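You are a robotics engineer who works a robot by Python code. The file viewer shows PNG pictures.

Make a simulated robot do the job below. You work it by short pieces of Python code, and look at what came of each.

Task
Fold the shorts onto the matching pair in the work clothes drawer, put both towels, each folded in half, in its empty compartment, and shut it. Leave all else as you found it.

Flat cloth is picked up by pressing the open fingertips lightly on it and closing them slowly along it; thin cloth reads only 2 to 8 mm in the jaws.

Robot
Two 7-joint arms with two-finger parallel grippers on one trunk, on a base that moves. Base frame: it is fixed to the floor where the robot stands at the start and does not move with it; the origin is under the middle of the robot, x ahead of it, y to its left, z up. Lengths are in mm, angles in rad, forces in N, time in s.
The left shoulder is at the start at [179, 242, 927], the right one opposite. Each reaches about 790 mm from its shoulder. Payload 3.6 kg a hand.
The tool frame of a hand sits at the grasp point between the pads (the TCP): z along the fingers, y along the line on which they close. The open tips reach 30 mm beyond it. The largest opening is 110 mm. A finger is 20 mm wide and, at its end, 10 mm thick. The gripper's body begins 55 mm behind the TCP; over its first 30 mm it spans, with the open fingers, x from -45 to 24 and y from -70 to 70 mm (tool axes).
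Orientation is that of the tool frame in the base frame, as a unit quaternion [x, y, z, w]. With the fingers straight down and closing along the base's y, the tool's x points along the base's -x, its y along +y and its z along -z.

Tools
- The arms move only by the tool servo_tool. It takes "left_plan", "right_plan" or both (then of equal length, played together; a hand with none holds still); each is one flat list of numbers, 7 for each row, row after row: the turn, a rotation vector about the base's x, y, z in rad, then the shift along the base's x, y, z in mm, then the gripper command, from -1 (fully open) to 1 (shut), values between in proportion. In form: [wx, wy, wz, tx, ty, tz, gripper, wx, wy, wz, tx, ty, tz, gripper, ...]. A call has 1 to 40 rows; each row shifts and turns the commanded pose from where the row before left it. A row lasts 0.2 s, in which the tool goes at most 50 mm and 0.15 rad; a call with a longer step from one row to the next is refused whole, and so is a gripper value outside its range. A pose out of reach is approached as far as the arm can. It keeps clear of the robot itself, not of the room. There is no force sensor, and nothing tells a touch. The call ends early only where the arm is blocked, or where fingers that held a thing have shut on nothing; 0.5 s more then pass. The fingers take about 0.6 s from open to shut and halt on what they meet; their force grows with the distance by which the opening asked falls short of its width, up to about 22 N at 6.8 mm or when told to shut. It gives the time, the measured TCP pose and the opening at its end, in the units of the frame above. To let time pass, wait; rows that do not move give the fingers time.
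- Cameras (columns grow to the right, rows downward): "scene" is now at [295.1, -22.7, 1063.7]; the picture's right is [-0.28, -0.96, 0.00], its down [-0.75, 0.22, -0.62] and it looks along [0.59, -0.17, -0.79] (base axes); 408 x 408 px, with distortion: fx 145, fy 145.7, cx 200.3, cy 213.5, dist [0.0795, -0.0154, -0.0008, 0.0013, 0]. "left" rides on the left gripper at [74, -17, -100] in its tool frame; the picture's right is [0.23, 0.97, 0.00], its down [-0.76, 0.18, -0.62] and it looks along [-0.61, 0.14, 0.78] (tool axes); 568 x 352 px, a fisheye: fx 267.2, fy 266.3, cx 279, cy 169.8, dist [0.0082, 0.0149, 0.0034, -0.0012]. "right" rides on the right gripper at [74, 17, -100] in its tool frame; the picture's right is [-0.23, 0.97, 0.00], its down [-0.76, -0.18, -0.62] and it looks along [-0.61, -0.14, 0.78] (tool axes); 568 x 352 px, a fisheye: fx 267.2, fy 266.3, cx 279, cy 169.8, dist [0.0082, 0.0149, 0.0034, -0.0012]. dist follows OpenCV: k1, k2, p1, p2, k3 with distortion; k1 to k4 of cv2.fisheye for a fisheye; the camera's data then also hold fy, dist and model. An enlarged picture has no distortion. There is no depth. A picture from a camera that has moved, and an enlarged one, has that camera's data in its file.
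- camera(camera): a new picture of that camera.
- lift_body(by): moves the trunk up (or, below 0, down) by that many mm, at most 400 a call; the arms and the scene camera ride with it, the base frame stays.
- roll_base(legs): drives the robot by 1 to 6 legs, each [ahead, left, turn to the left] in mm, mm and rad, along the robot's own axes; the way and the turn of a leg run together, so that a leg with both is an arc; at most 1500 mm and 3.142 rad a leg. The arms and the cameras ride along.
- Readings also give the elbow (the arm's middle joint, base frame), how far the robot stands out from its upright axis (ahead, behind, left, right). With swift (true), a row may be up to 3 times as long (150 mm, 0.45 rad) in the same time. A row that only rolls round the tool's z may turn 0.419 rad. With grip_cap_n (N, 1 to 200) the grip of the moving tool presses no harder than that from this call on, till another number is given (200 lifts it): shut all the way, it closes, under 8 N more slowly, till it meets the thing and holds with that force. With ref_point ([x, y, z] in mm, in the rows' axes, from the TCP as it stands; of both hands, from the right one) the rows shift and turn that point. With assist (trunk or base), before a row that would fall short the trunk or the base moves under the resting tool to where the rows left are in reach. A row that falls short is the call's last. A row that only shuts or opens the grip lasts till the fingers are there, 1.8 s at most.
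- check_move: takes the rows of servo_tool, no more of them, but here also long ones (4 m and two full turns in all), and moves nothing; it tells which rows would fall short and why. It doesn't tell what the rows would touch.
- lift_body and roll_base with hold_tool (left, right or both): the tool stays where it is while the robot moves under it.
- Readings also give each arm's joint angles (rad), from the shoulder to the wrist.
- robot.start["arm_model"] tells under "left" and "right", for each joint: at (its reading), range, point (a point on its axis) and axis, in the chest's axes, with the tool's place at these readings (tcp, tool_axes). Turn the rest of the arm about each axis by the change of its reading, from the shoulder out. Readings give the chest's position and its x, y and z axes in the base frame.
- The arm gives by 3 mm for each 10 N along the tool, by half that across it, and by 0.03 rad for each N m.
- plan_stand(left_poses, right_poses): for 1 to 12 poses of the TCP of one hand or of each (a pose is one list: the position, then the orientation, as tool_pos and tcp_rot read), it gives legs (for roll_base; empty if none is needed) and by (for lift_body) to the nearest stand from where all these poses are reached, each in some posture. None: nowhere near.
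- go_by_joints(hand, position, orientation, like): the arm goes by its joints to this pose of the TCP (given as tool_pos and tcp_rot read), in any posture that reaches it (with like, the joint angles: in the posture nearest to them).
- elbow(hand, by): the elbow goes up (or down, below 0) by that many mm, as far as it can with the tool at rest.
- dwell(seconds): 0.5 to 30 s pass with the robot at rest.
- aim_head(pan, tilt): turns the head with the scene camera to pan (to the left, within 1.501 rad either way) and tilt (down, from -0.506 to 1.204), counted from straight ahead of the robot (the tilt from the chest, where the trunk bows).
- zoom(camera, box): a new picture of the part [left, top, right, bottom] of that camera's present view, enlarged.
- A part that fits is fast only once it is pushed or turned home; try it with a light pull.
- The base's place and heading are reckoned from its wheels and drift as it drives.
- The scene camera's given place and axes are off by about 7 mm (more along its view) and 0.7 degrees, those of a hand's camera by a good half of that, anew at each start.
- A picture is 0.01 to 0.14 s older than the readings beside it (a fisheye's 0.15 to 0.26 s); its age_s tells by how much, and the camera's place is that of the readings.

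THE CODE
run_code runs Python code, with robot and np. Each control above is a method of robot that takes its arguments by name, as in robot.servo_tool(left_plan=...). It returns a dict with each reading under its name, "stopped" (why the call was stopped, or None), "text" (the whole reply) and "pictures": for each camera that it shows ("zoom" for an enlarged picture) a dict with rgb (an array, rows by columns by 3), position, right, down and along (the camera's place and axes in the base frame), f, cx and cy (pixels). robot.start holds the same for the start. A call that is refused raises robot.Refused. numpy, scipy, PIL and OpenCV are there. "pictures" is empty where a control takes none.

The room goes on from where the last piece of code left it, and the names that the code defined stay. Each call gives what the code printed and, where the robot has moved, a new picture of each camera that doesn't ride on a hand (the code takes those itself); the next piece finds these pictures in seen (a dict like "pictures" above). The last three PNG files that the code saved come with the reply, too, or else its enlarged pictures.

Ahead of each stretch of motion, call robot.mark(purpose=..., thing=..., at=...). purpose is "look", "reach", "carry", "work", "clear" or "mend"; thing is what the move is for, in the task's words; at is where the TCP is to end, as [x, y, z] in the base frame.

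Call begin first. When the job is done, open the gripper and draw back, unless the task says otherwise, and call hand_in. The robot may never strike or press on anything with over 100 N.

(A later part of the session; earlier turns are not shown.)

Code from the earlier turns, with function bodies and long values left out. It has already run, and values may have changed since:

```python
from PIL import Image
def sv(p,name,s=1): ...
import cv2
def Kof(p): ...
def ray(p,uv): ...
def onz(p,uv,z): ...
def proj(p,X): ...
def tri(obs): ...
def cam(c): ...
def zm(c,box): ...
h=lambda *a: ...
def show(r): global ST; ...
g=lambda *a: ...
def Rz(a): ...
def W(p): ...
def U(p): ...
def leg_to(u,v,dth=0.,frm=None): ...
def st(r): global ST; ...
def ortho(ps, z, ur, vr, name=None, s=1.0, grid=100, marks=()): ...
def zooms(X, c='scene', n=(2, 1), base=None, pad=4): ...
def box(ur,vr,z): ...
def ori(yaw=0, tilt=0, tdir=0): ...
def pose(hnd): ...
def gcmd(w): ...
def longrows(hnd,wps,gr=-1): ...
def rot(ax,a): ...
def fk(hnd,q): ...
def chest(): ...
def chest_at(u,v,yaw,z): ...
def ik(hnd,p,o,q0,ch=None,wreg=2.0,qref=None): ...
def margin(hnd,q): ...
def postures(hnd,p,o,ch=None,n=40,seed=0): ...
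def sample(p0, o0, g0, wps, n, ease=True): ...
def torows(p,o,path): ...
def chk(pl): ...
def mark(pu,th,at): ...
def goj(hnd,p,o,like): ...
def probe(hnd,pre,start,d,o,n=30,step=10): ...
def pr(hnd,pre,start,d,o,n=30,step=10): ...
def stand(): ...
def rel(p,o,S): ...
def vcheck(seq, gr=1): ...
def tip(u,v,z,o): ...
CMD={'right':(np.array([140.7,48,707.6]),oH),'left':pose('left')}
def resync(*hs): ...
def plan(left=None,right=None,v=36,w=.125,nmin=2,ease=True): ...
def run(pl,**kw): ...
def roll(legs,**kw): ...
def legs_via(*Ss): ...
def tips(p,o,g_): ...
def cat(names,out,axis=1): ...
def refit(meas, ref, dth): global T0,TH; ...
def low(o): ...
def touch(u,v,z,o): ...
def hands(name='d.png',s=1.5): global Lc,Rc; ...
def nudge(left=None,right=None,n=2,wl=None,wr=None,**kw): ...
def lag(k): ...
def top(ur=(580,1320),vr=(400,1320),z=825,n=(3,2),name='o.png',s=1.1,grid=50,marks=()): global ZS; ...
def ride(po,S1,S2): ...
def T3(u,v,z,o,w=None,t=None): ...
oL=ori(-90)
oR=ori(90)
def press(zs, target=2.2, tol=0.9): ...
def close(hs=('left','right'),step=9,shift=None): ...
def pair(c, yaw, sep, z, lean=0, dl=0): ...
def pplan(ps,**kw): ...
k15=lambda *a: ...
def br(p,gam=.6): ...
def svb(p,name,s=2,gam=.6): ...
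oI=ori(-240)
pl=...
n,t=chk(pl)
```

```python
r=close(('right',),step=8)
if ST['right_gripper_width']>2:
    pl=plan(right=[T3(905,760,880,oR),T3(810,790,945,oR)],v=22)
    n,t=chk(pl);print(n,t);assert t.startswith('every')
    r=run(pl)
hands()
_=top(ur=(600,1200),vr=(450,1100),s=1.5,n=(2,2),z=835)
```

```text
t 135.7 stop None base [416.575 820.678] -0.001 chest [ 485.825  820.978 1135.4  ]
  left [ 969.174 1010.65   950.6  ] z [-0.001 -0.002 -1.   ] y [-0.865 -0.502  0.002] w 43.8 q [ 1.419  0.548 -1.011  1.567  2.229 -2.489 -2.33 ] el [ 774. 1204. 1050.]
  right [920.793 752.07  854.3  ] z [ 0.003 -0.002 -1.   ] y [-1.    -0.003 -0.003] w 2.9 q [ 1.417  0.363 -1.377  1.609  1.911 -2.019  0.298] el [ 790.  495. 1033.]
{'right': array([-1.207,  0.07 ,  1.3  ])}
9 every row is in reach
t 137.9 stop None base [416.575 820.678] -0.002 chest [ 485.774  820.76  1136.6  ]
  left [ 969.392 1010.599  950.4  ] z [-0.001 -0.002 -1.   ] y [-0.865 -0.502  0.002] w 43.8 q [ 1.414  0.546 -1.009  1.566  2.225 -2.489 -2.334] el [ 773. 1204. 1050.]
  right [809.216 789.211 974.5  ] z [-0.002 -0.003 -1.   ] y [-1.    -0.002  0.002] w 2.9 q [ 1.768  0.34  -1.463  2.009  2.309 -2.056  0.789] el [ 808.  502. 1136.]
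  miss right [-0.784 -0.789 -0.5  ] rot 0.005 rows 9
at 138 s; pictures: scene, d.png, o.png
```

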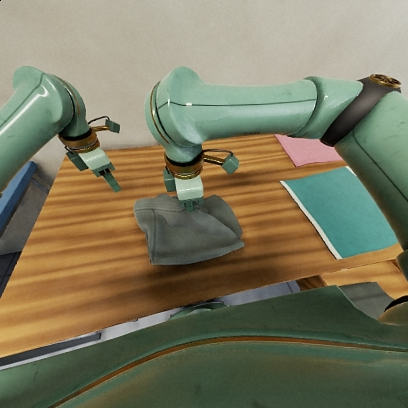

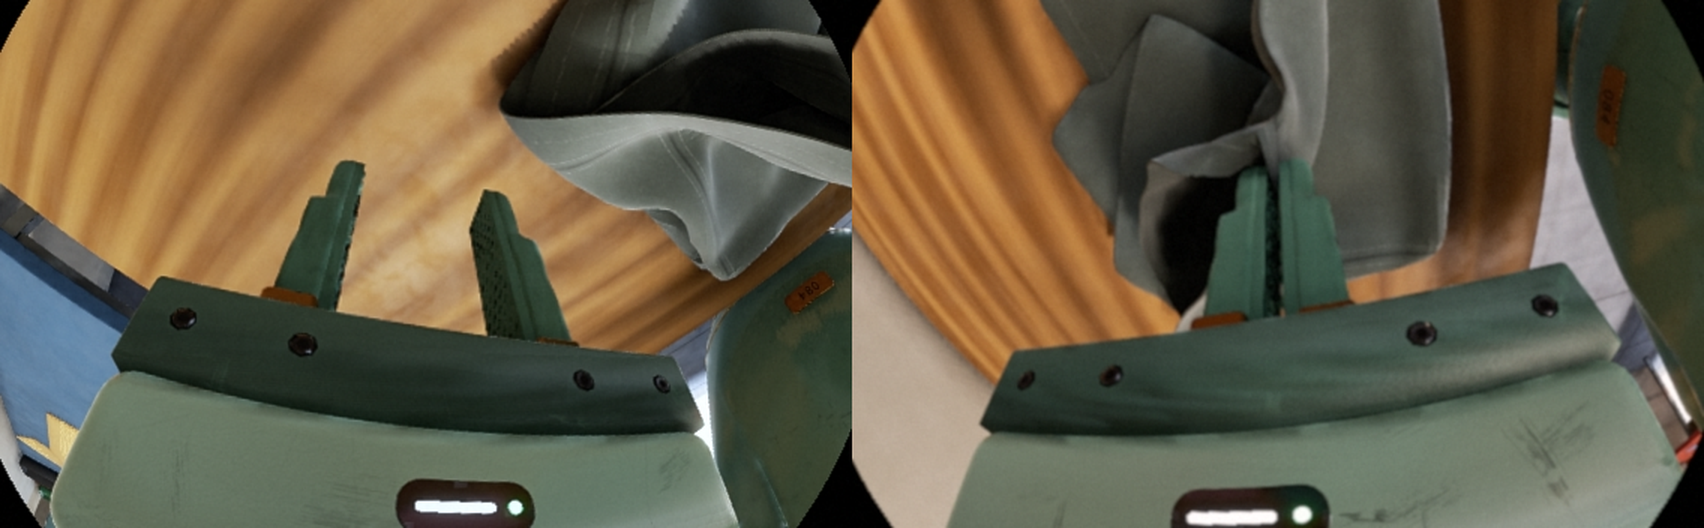

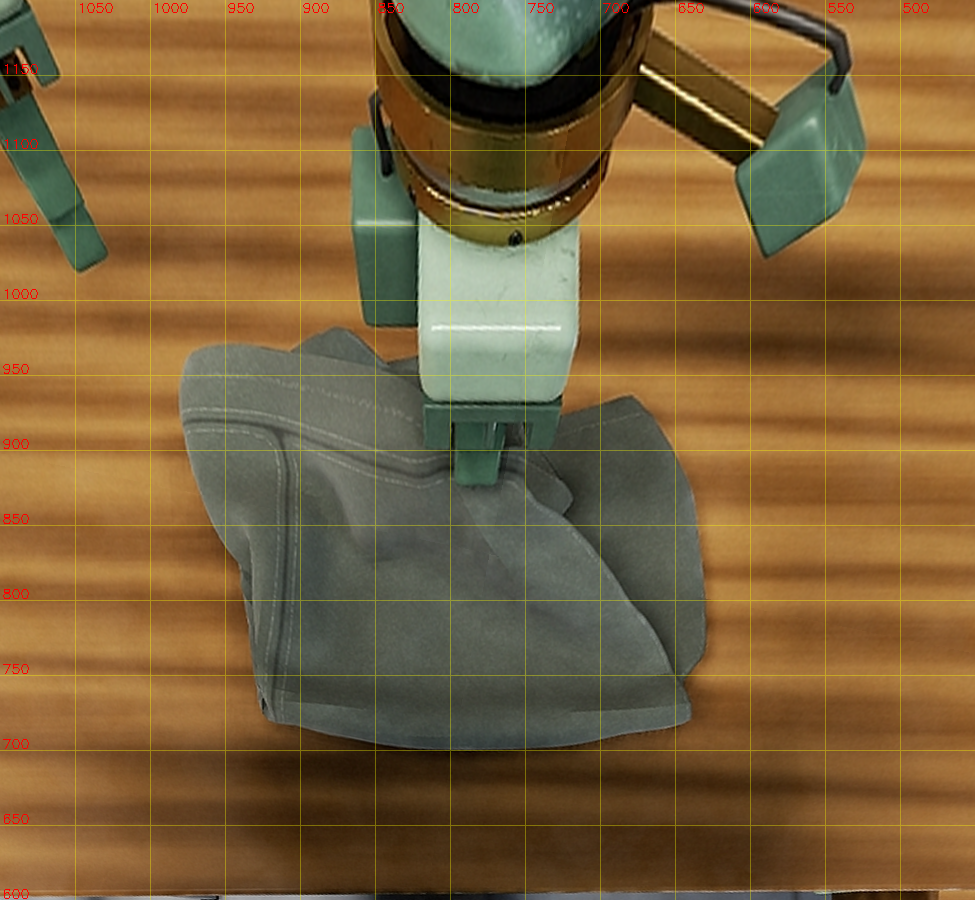

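```python
Zr=zm('right',[110,0,320,220]);svb(Zr,'a.png',1.8,.55)
Zl=zm('left',[300,0,560,200]);svb(Zl,'b.png',1.8,.55)
im=ortho([Rc,Zr],832,(780,1030),(680,1000),None,s=3)
im=(255*(im/255.)**.55).astype(np.uint8)
for u in range(800,1030,50): cv2.line(im,(0,(1030-u)*3),(20,(1030-u)*3),(255,0,0));cv2.putText(im,str(u),(22,(1030-u)*3),0,.5,(255,0,0))
for v in range(700,1000,50): cv2.line(im,((1000-v)*3,0),((1000-v)*3,20),(255,0,0));cv2.putText(im,str(v),((1000-v)*3,32),0,.5,(255,0,0))
Image.fromarray(im).save('c.png')
```

```text
at 138 s; pictures: a.png, b.png, c.png
```

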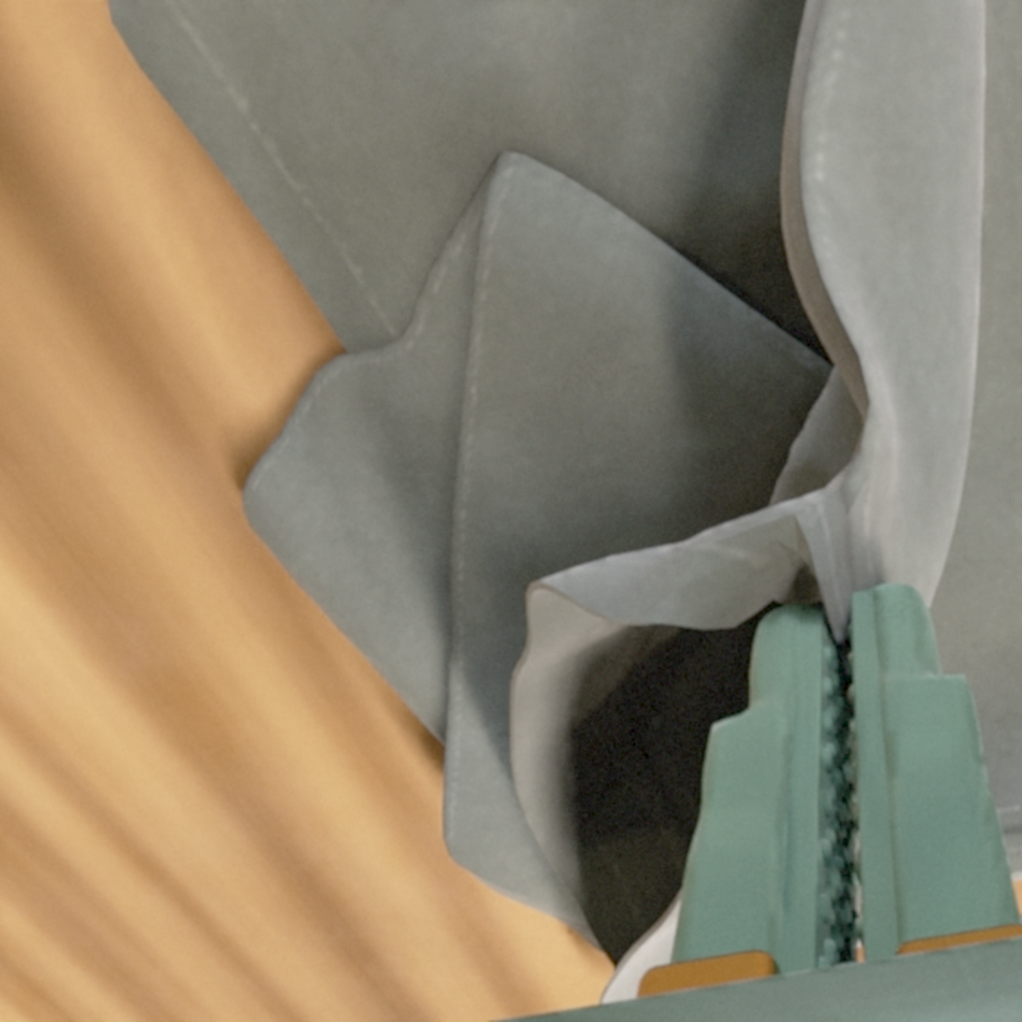

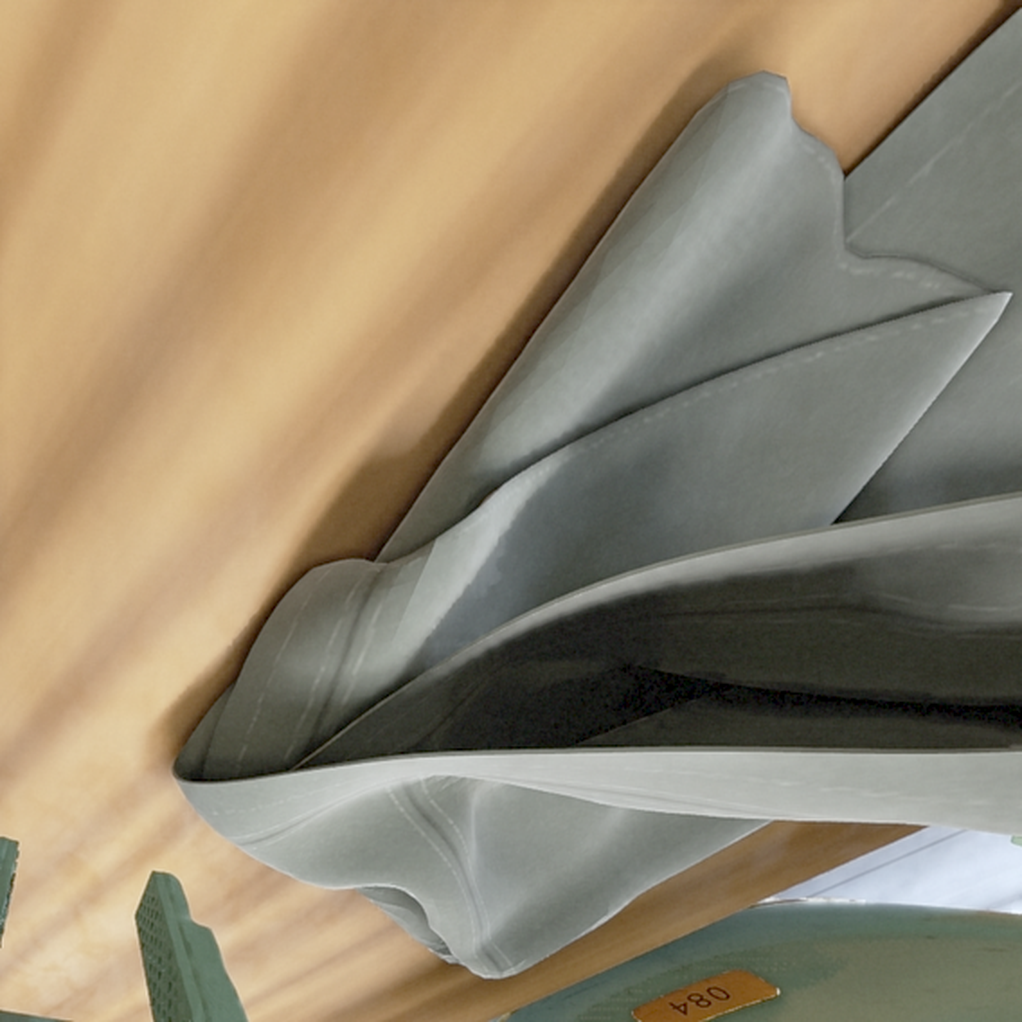

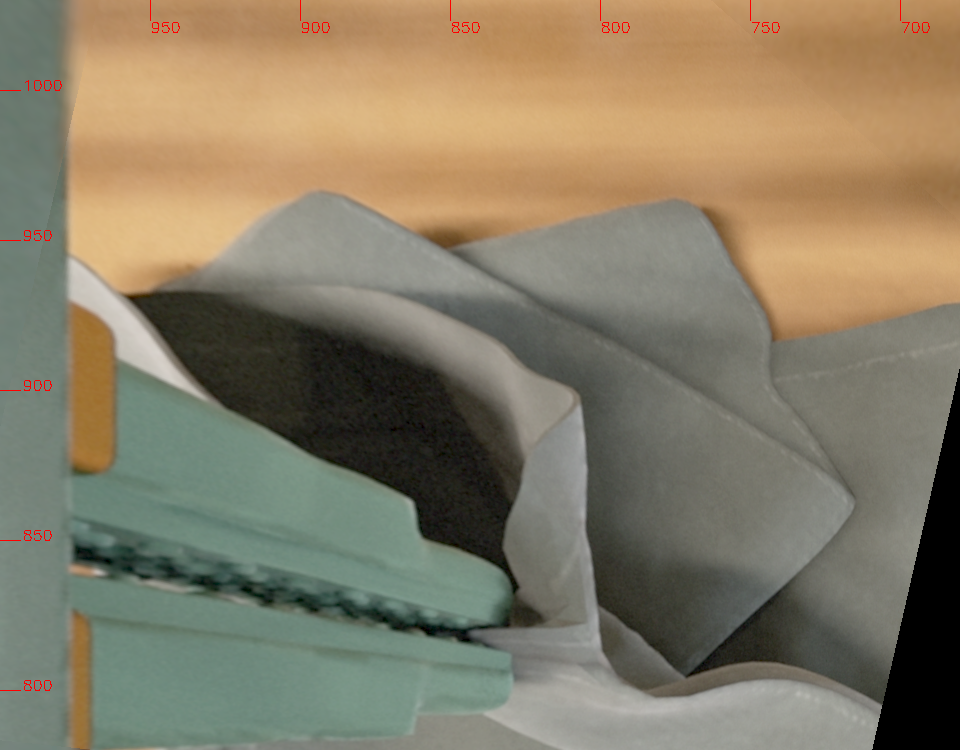

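```python
pl=plan(left=[T3(968,930,890,oI,44),T3(963,897,850,oI,44)],right=[T3(795,780,950,oR),T3(780,775,952,oR)],v=26)
n,t=chk(pl);print(n,t);assert t.startswith('every')
r=run(pl)
hands()
svb(zm('left',[170,20,400,200]),'b.png',1.8,.6);svb(zm('right',[110,0,320,220]),'a.png',1.8,.55)
```

```text
6 every row is in reach
t 139.6 stop None base [416.575 820.678] -0.001 chest [ 485.992  820.709 1136.4  ]
  left [961.867 896.477 879.7  ] z [-0.006  0.002 -1.   ] y [-0.864 -0.503  0.004] w 43.8 q [ 1.281  0.25  -1.033  1.438  1.925 -2.382 -2.309] el [ 785. 1115. 1001.]
  right [779.787 774.729 982.1  ] z [-0.001 -0.002 -1.   ] y [-1.    -0.002  0.001] w 2.9 q [ 1.798  0.384 -1.459  2.14   2.346 -2.044  0.869] el [ 804.  488. 1144.]
  miss left [-1.133 -0.523 -0.3  ] rot 0.007 rows 6
  miss right [-0.213 -0.271  0.1  ] rot 0.003 rows 6
at 140 s; pictures: scene, d.png, b.png, a.png
```

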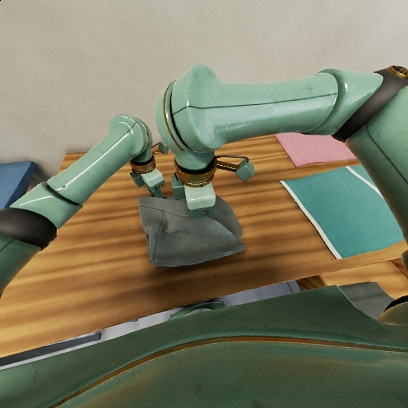

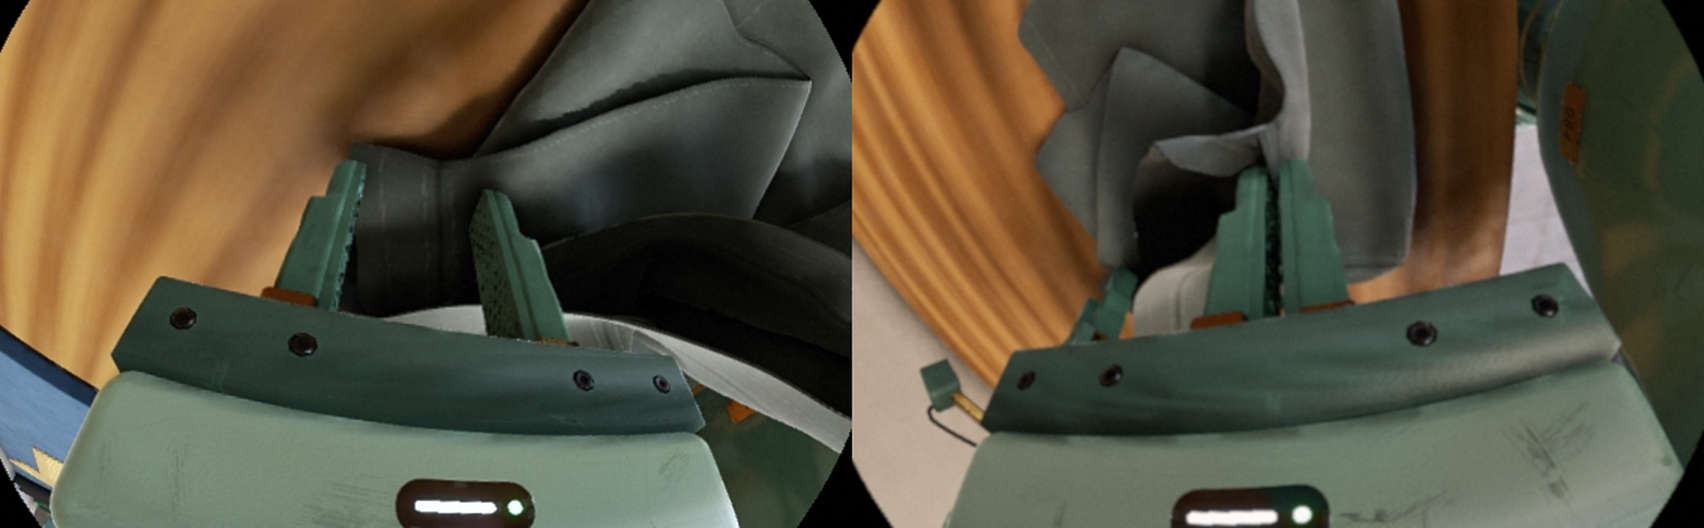

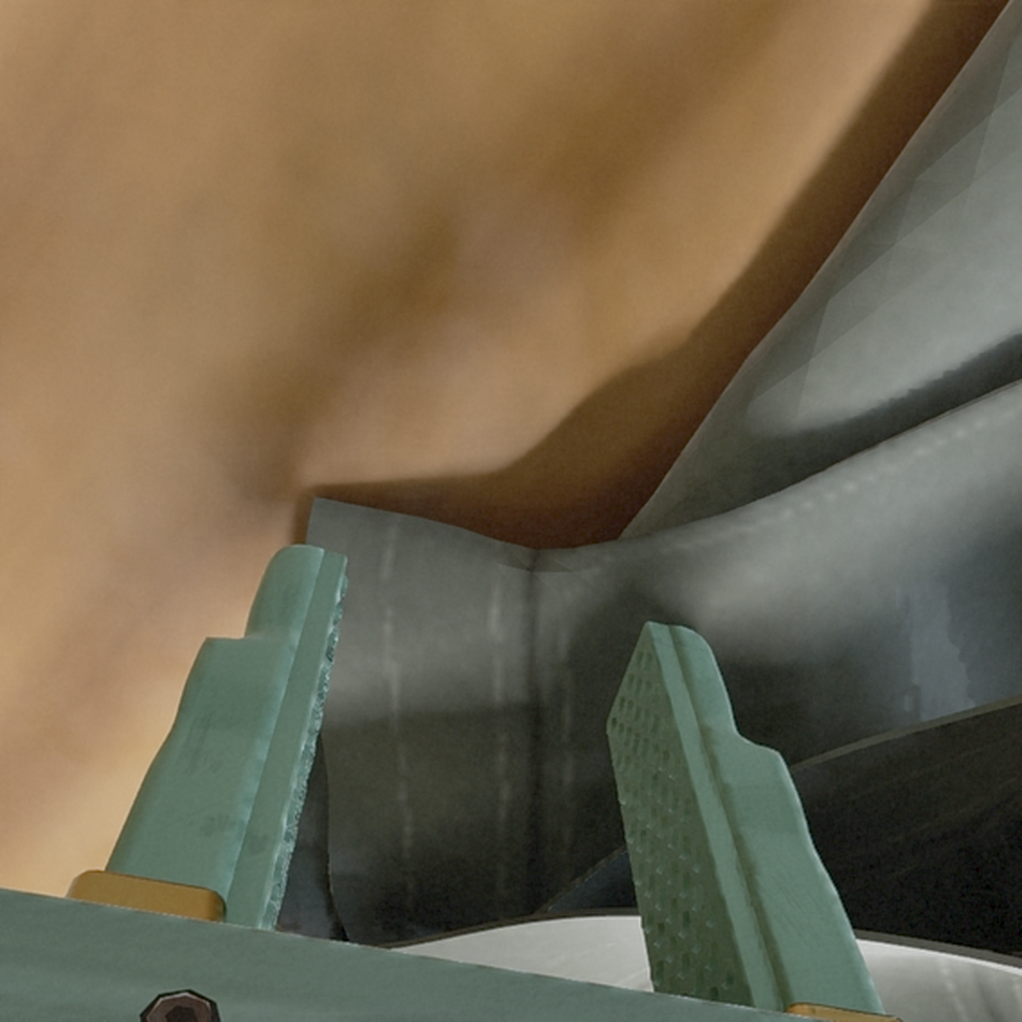

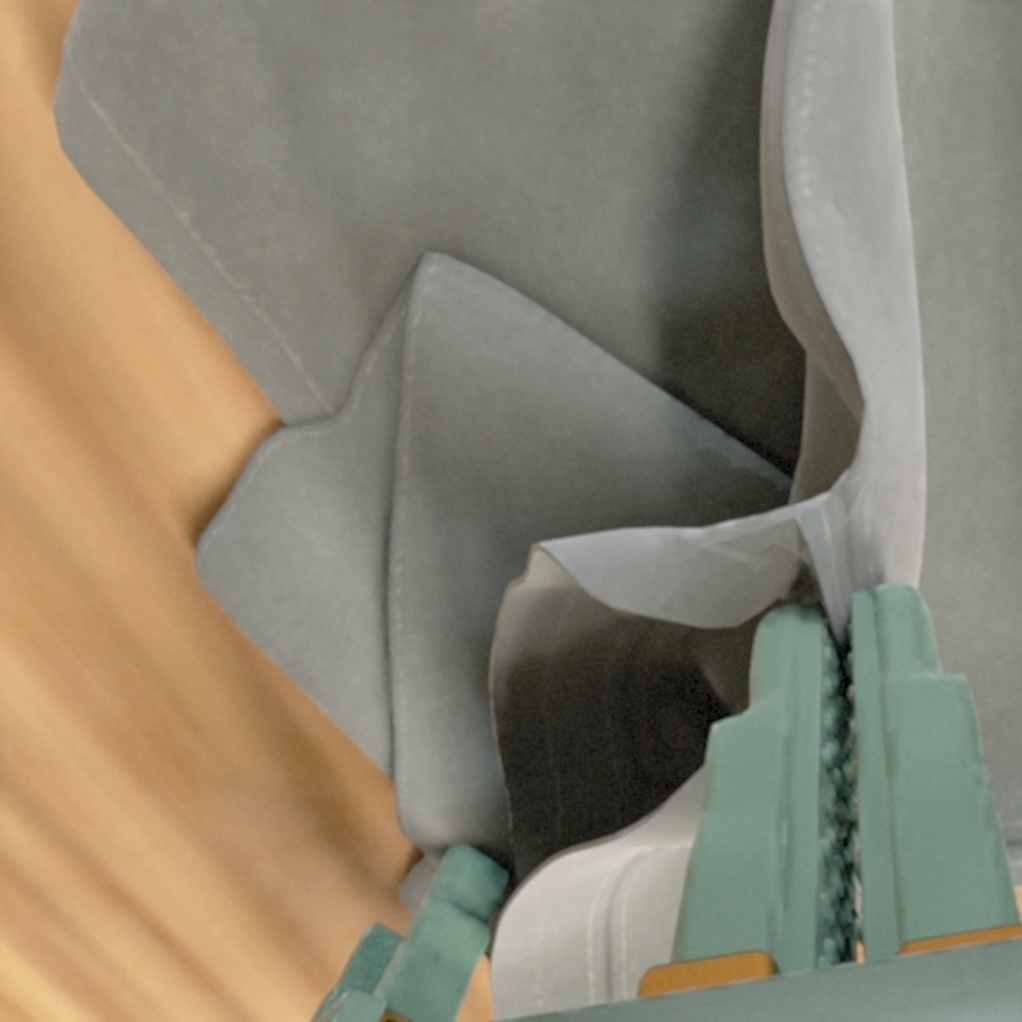

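```python
cn=U(onz(Lc,k15(352,145),825))[0];e2=U(onz(Lc,k15(358,300),825))[0];sb=U(onz(Lc,k15(440,160),835))[0];print(cn,e2,sb)
d=np.array([np.cos(np.radians(30)),np.sin(np.radians(30)),0]);t_=np.array([-d[1],d[0],0])
c=cn-d*18+t_*20;print(c)
r=run(plan(left=[T3(c[0],c[1],840,oI,46),T3(c[0],c[1],824,oI,46)],v=10))
hands()
```

```text
[988.951 907.818 825.   ] [930.59  977.632 825.   ] [960.916 884.904 835.   ]
[963.363 916.139 825.   ]
t 141.3 stop None base [416.478 820.655] -0.002 chest [ 484.852  820.744 1136.6  ]
  left [961.501 915.107 858.7  ] z [-0.011 -0.006 -1.   ] y [-0.866 -0.499  0.013] w 43.5 q [ 1.218  0.286 -1.     1.447  1.859 -2.342 -2.395] el [ 775. 1127.  986.]
  right [778.355 774.693 982.   ] z [ 0.    -0.003 -1.   ] y [-1.    -0.002 -0.   ] w 2.9 q [ 1.796  0.384 -1.459  2.14   2.344 -2.042  0.871] el [ 804.  488. 1144.]
  miss left [-1.862 -1.031  4.7  ] rot 0.013 rows 4
at 141 s; pictures: scene, d.png
```

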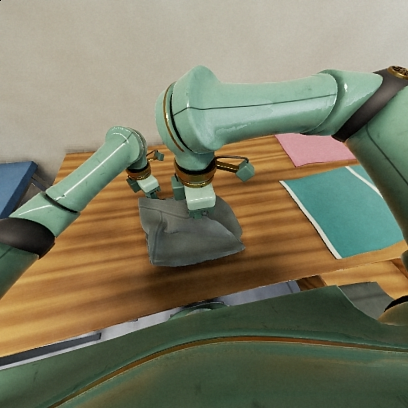

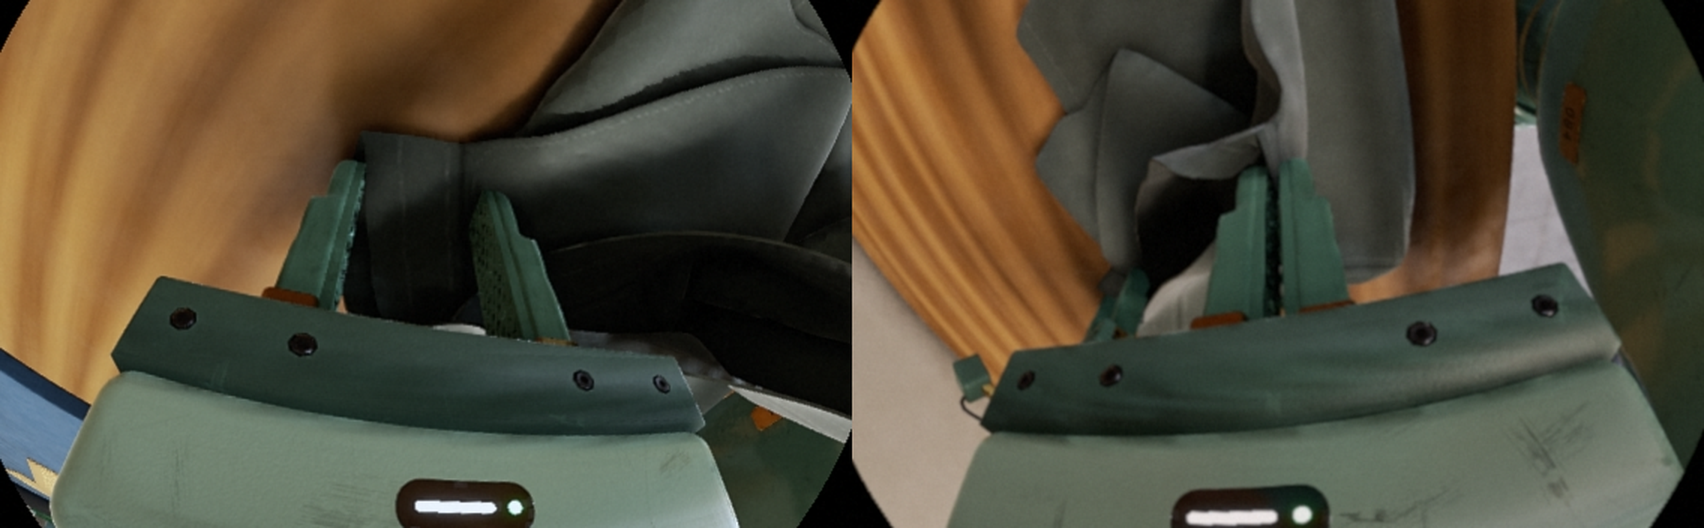

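```python
r=close(('left',),step=8)
if ST['left_gripper_width']>2:
    p=CMD['left'][0];r=run(plan(left=[(p+[0,25,70],)],v=20))
hands()
svb(zm('left',[170,0,430,200]),'b.png',1.8,.6);svb(zm('right',[110,0,320,240]),'a.png',1.8,.55)
```

```text
t 148.1 stop None base [416.575 820.678] -0.002 chest [ 485.047  820.791 1136.5  ]
  left [961.551 915.325 857.9  ] z [-0.007 -0.006 -1.   ] y [-0.865 -0.502  0.009] w 6.7 q [ 1.216  0.288 -1.     1.45   1.854 -2.339 -2.393] el [ 775. 1127.  986.]
  right [778.55 774.74 982.2 ] z [ 0.    -0.003 -1.   ] y [-1.    -0.002 -0.   ] w 2.9 q [ 1.796  0.384 -1.459  2.14   2.346 -2.044  0.871] el [ 804.  488. 1144.]
{'left': array([-1.811, -0.814,  3.9  ])}
t 149.3 stop None base [416.575 820.678] -0.002 chest [ 485.825  820.978 1136.3  ]
  left [962.391 941.343 924.4  ] z [ 0.002 -0.001 -1.   ] y [-0.865 -0.502 -0.001] w 2.9 q [ 1.382  0.391 -1.056  1.536  2.112 -2.429 -2.267] el [ 787. 1158. 1034.]
  right [778.915 774.931 982.3  ] z [-0.001 -0.002 -1.   ] y [-1.    -0.002  0.001] w 2.9 q [ 1.796  0.384 -1.459  2.142  2.346 -2.044  0.871] el [ 804.  488. 1144.]
  miss left [-0.971  0.204  0.4  ] rot 0.003 rows 4
at 149 s; pictures: scene, d.png, b.png, a.png
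```

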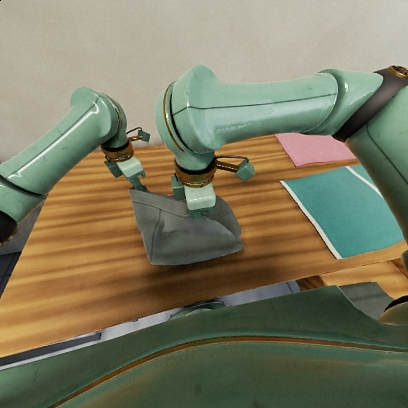

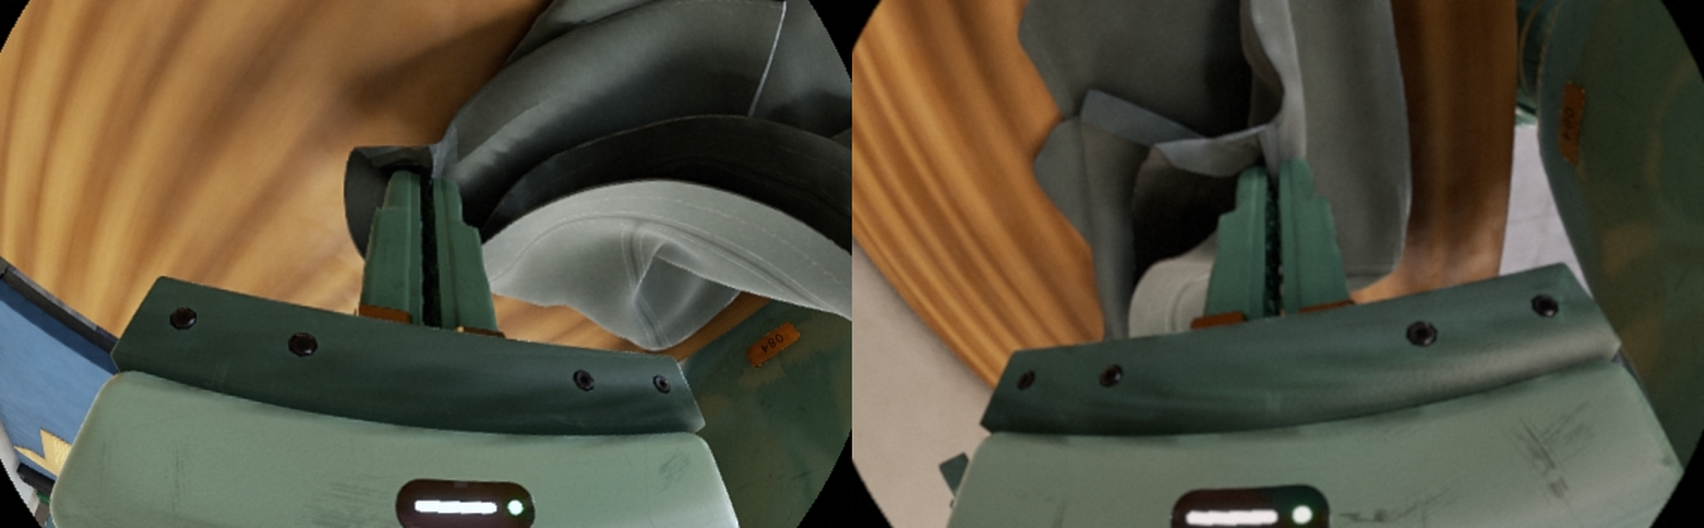

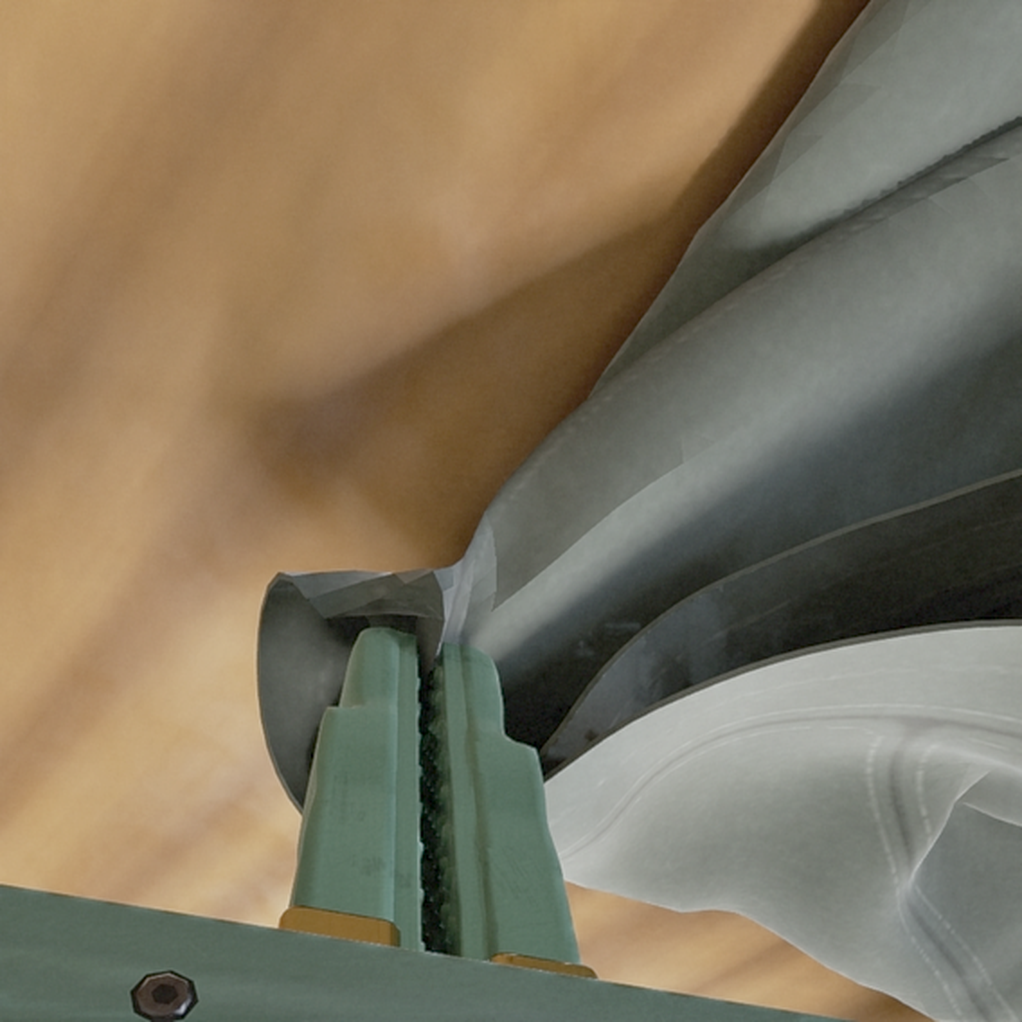

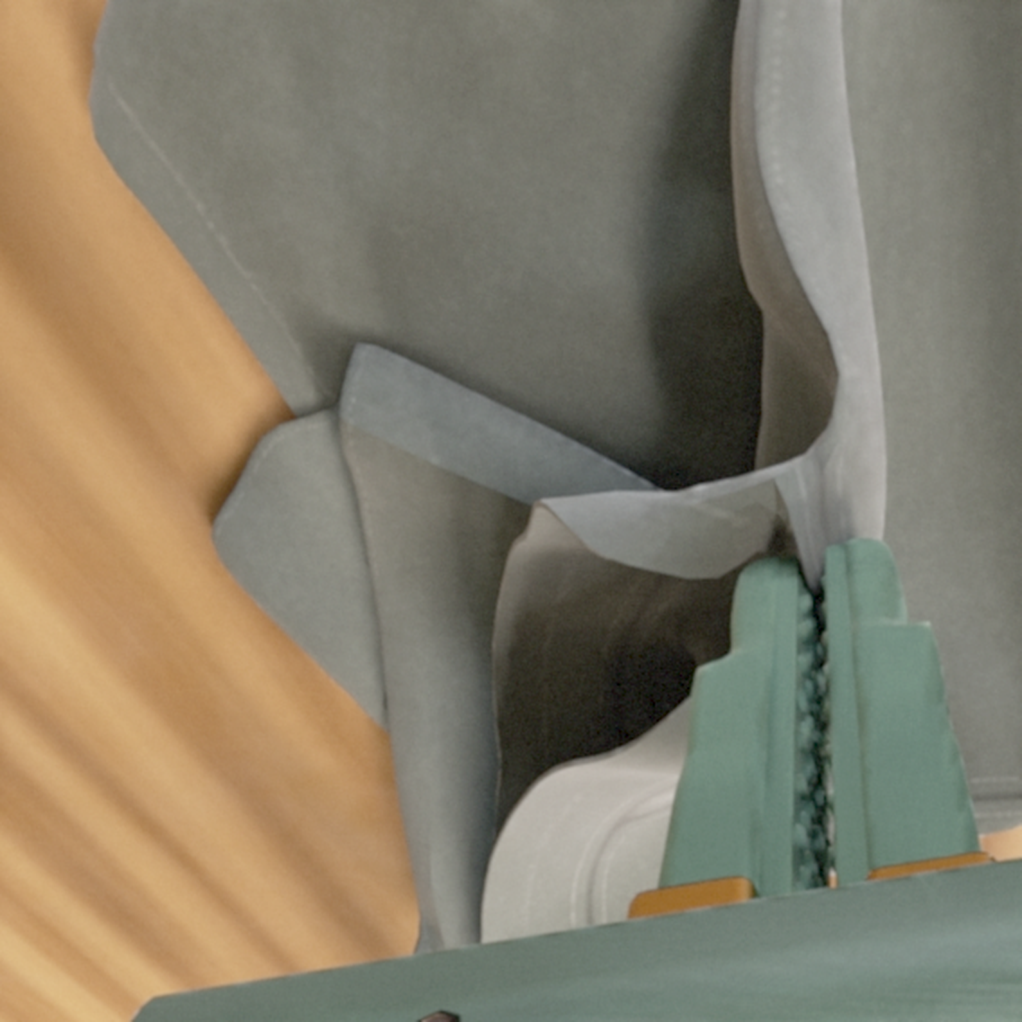

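```python
oLa=ori(-90,15,0);oRa=ori(90,15,0)
mark('mend','shorts',tip(880,1065,1130,oLa)[0])
pl=plan(left=[T3(955,1000,990,ori(-180)),T3(920,1050,1070,ori(-125,8,0)),T3(880,1068,1135,oLa)],right=[T3(810,760,1020,oR),T3(850,740,1080,ori(90,8,0)),T3(880,732,1135,oRa)],v=30)
n,t=chk(pl);print(n,t);assert t.startswith('every')
r=run(pl)
hands();svb(cam('scene'),'s.png',2.5,.75)
```

```text
20 every row is in reach
t 153.9 stop None base [416.575 820.678] -0.001 chest [ 486.019  821.025 1136.3  ]
  left [ 871.948 1068.521 1163.3  ] z [ 0.258  0.001 -0.966] y [ 0.966 -0.001  0.258] w 2.9 q [ 2.407  0.944 -1.623  1.962  2.606 -2.131  0.199] el [ 673. 1298. 1254.]
  right [ 871.358  732.674 1163.7  ] z [ 0.258 -0.002 -0.966] y [-0.966 -0.    -0.258] w 2.9 q [ 2.173  0.464 -1.335  1.829  2.618 -2.304  0.675] el [ 769.  464. 1254.]
  miss left [-0.287  0.521 -0.678] rot 0.002 rows 20
  miss right [-0.877  0.674 -0.278] rot 0.002 rows 20
at 155 s; pictures: scene, d.png, s.png
```

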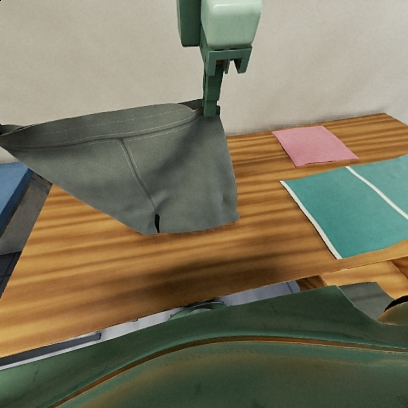

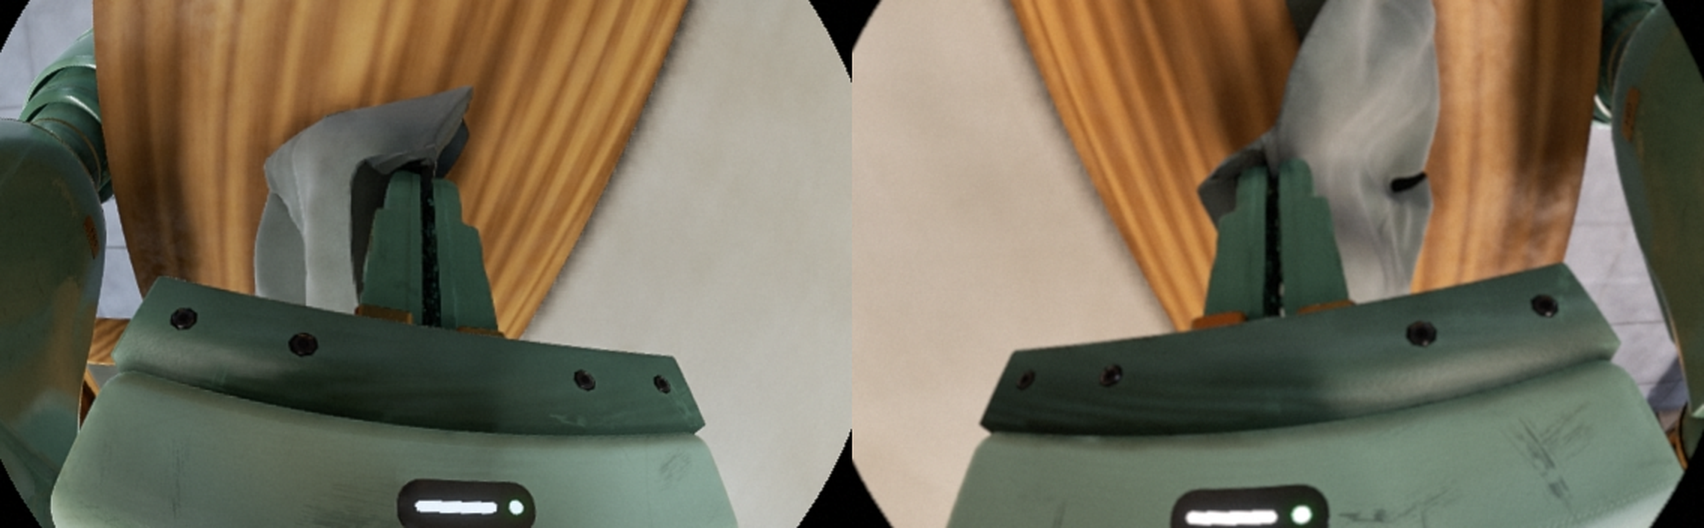

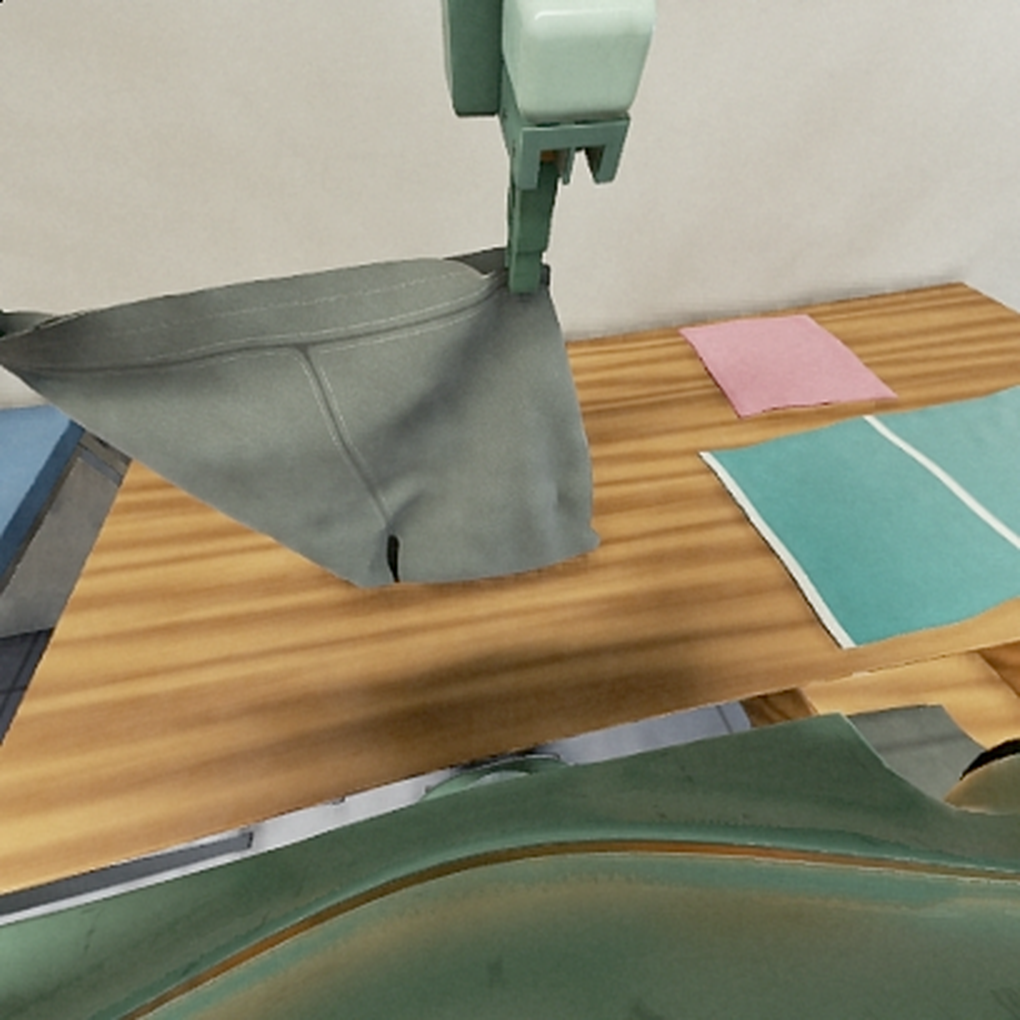

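```python
mark('mend','shorts',[520,1068,1163])
r=roll(legs_via((65,820,0)))
r=st(robot.aim_head(pan=0.1,tilt=0.9))
hands();svb(cam('scene'),'s.png',2.5,.75)
```

```text
t 157.6 stop None base [ 42.082 820.305] 0.007 chest [ 115.773  820.953 1136.5  ]
  left [ 498.542 1073.038 1163.8  ] z [ 0.26   0.004 -0.966] y [0.966 0.011 0.26 ] w 2.9 q [ 2.407  0.942 -1.623  1.962  2.608 -2.131  0.199] el [ 297. 1300. 1255.]
  right [ 502.487  737.15  1164.4  ] z [ 0.26   0.001 -0.966] y [-0.966 -0.013 -0.26 ] w 2.9 q [ 2.173  0.466 -1.335  1.829  2.618 -2.306  0.675] el [ 405.  467. 1254.]
t 158.9 stop None base [ 42.494 820.302] 0.007 chest [ 116.936  820.822 1136.3  ]
  left [ 499.561 1073.077 1163.5  ] z [ 0.26   0.004 -0.966] y [0.966 0.011 0.26 ] w 2.9 q [ 2.407  0.944 -1.623  1.962  2.608 -2.131  0.199] el [ 297. 1300. 1255.]
  right [ 503.798  737.26  1164.1  ] z [ 0.26   0.001 -0.966] y [-0.966 -0.013 -0.26 ] w 2.9 q [ 2.173  0.466 -1.335  1.829  2.618 -2.306  0.675] el [ 406.  467. 1254.]
at 159 s; pictures: scene, d.png, s.png
```

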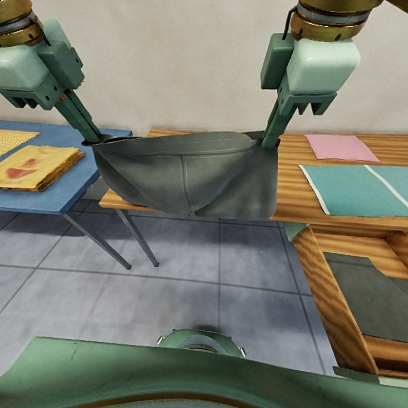

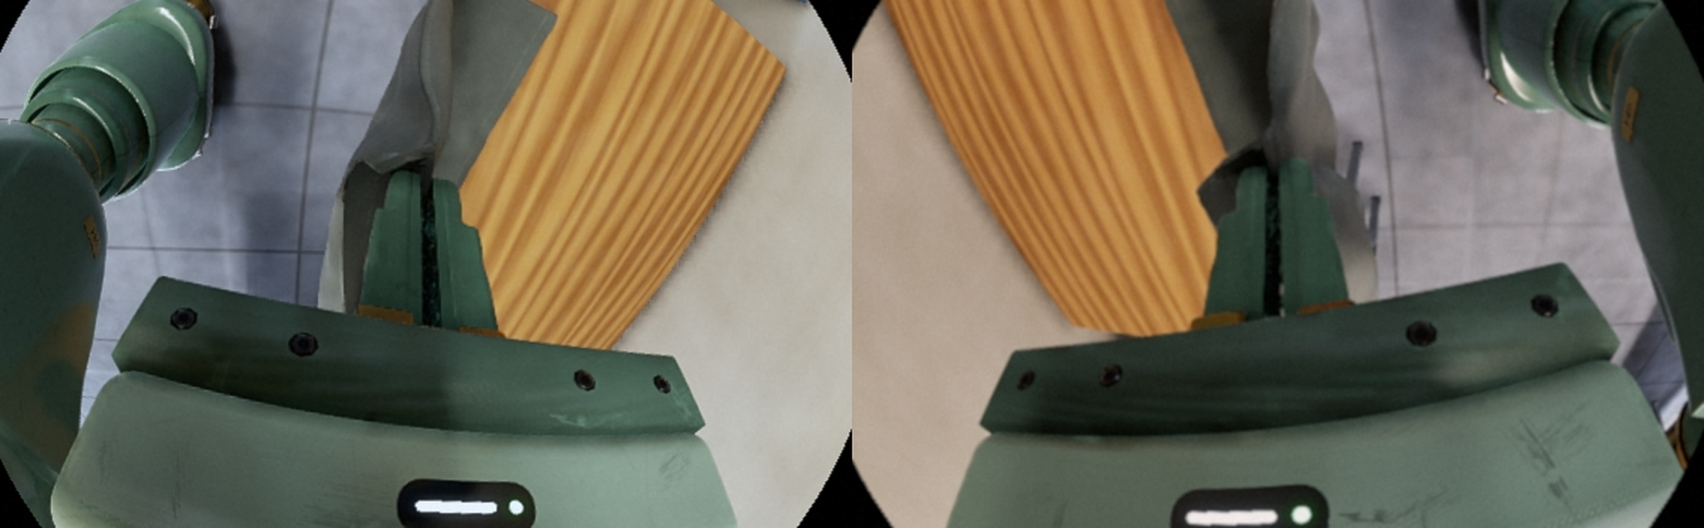

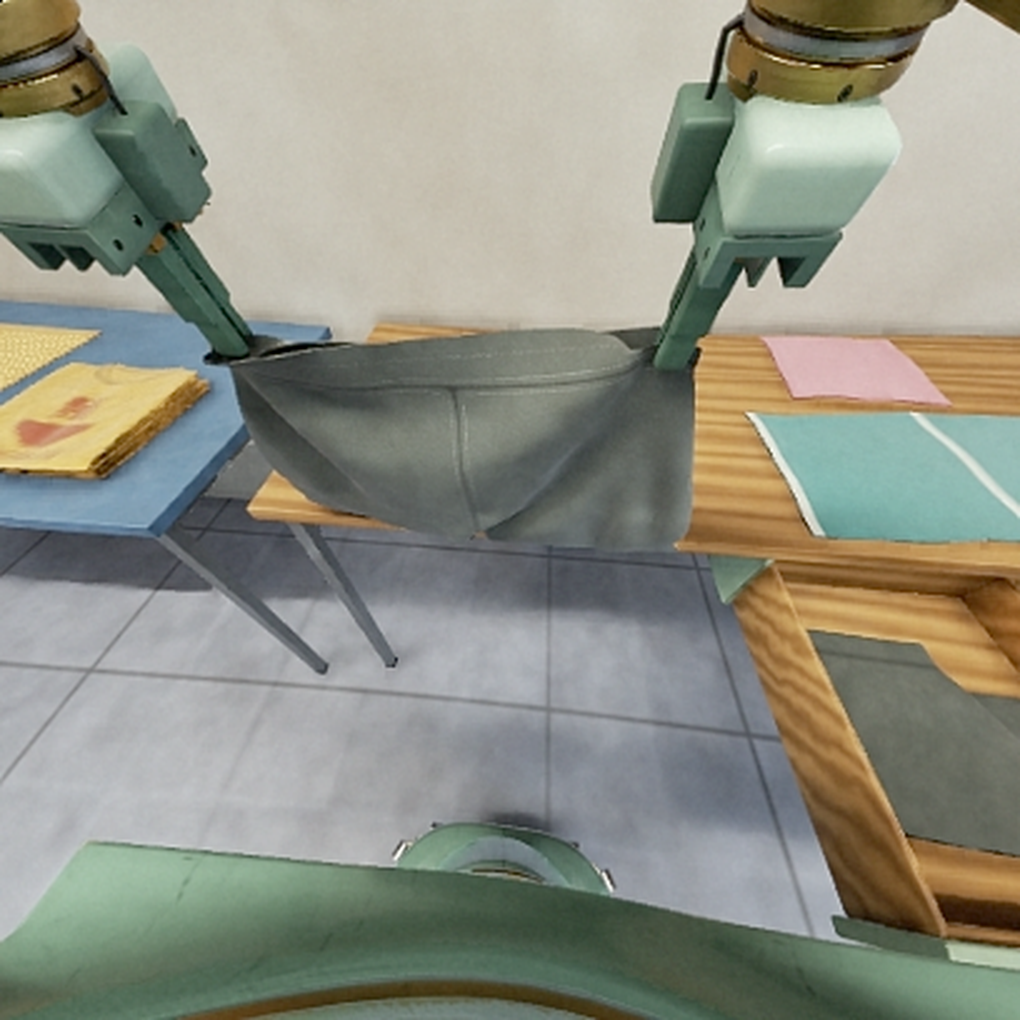

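```python
mark('mend','shorts',tip(470,1072,960,oL)[0])
pl=plan(left=[T3(450,1073,1070,ori(-90,8,0)),T3(455,1074,960,oL)],right=[T3(450,733,1070,ori(90,8,0)),T3(455,730,960,oR)],v=30)
n,t=chk(pl);print(n,t);assert t.startswith('every')
r=run(pl)
hands();svb(zm('scene',[90,150,310,330]),'s.png',2.5,.65)
```

```text
7 every row is in reach
t 160.7 stop None base [ 42.397 820.278] 0.007 chest [ 116.815  820.895 1136.2  ]
  left [ 455.321 1073.135  989.   ] z [-0.002  0.004 -1.   ] y [ 1.     0.002 -0.002] w 2.9 q [ 2.044  1.047 -1.724  2.197  2.342 -1.901  0.171] el [ 305. 1320. 1178.]
  right [456.006 730.703 989.4  ] z [-0.001 -0.002 -1.   ] y [-1.    -0.002  0.001] w 2.9 q [ 1.78   0.543 -1.422  2.08   2.375 -2.103  0.702] el [ 422.  446. 1140.]
  miss left [ 0.321 -0.865 -1.   ] rot 0.005 rows 7
  miss right [ 1.006  0.703 -0.6  ] rot 0.003 rows 7
at 162 s; pictures: scene, d.png, s.png
```

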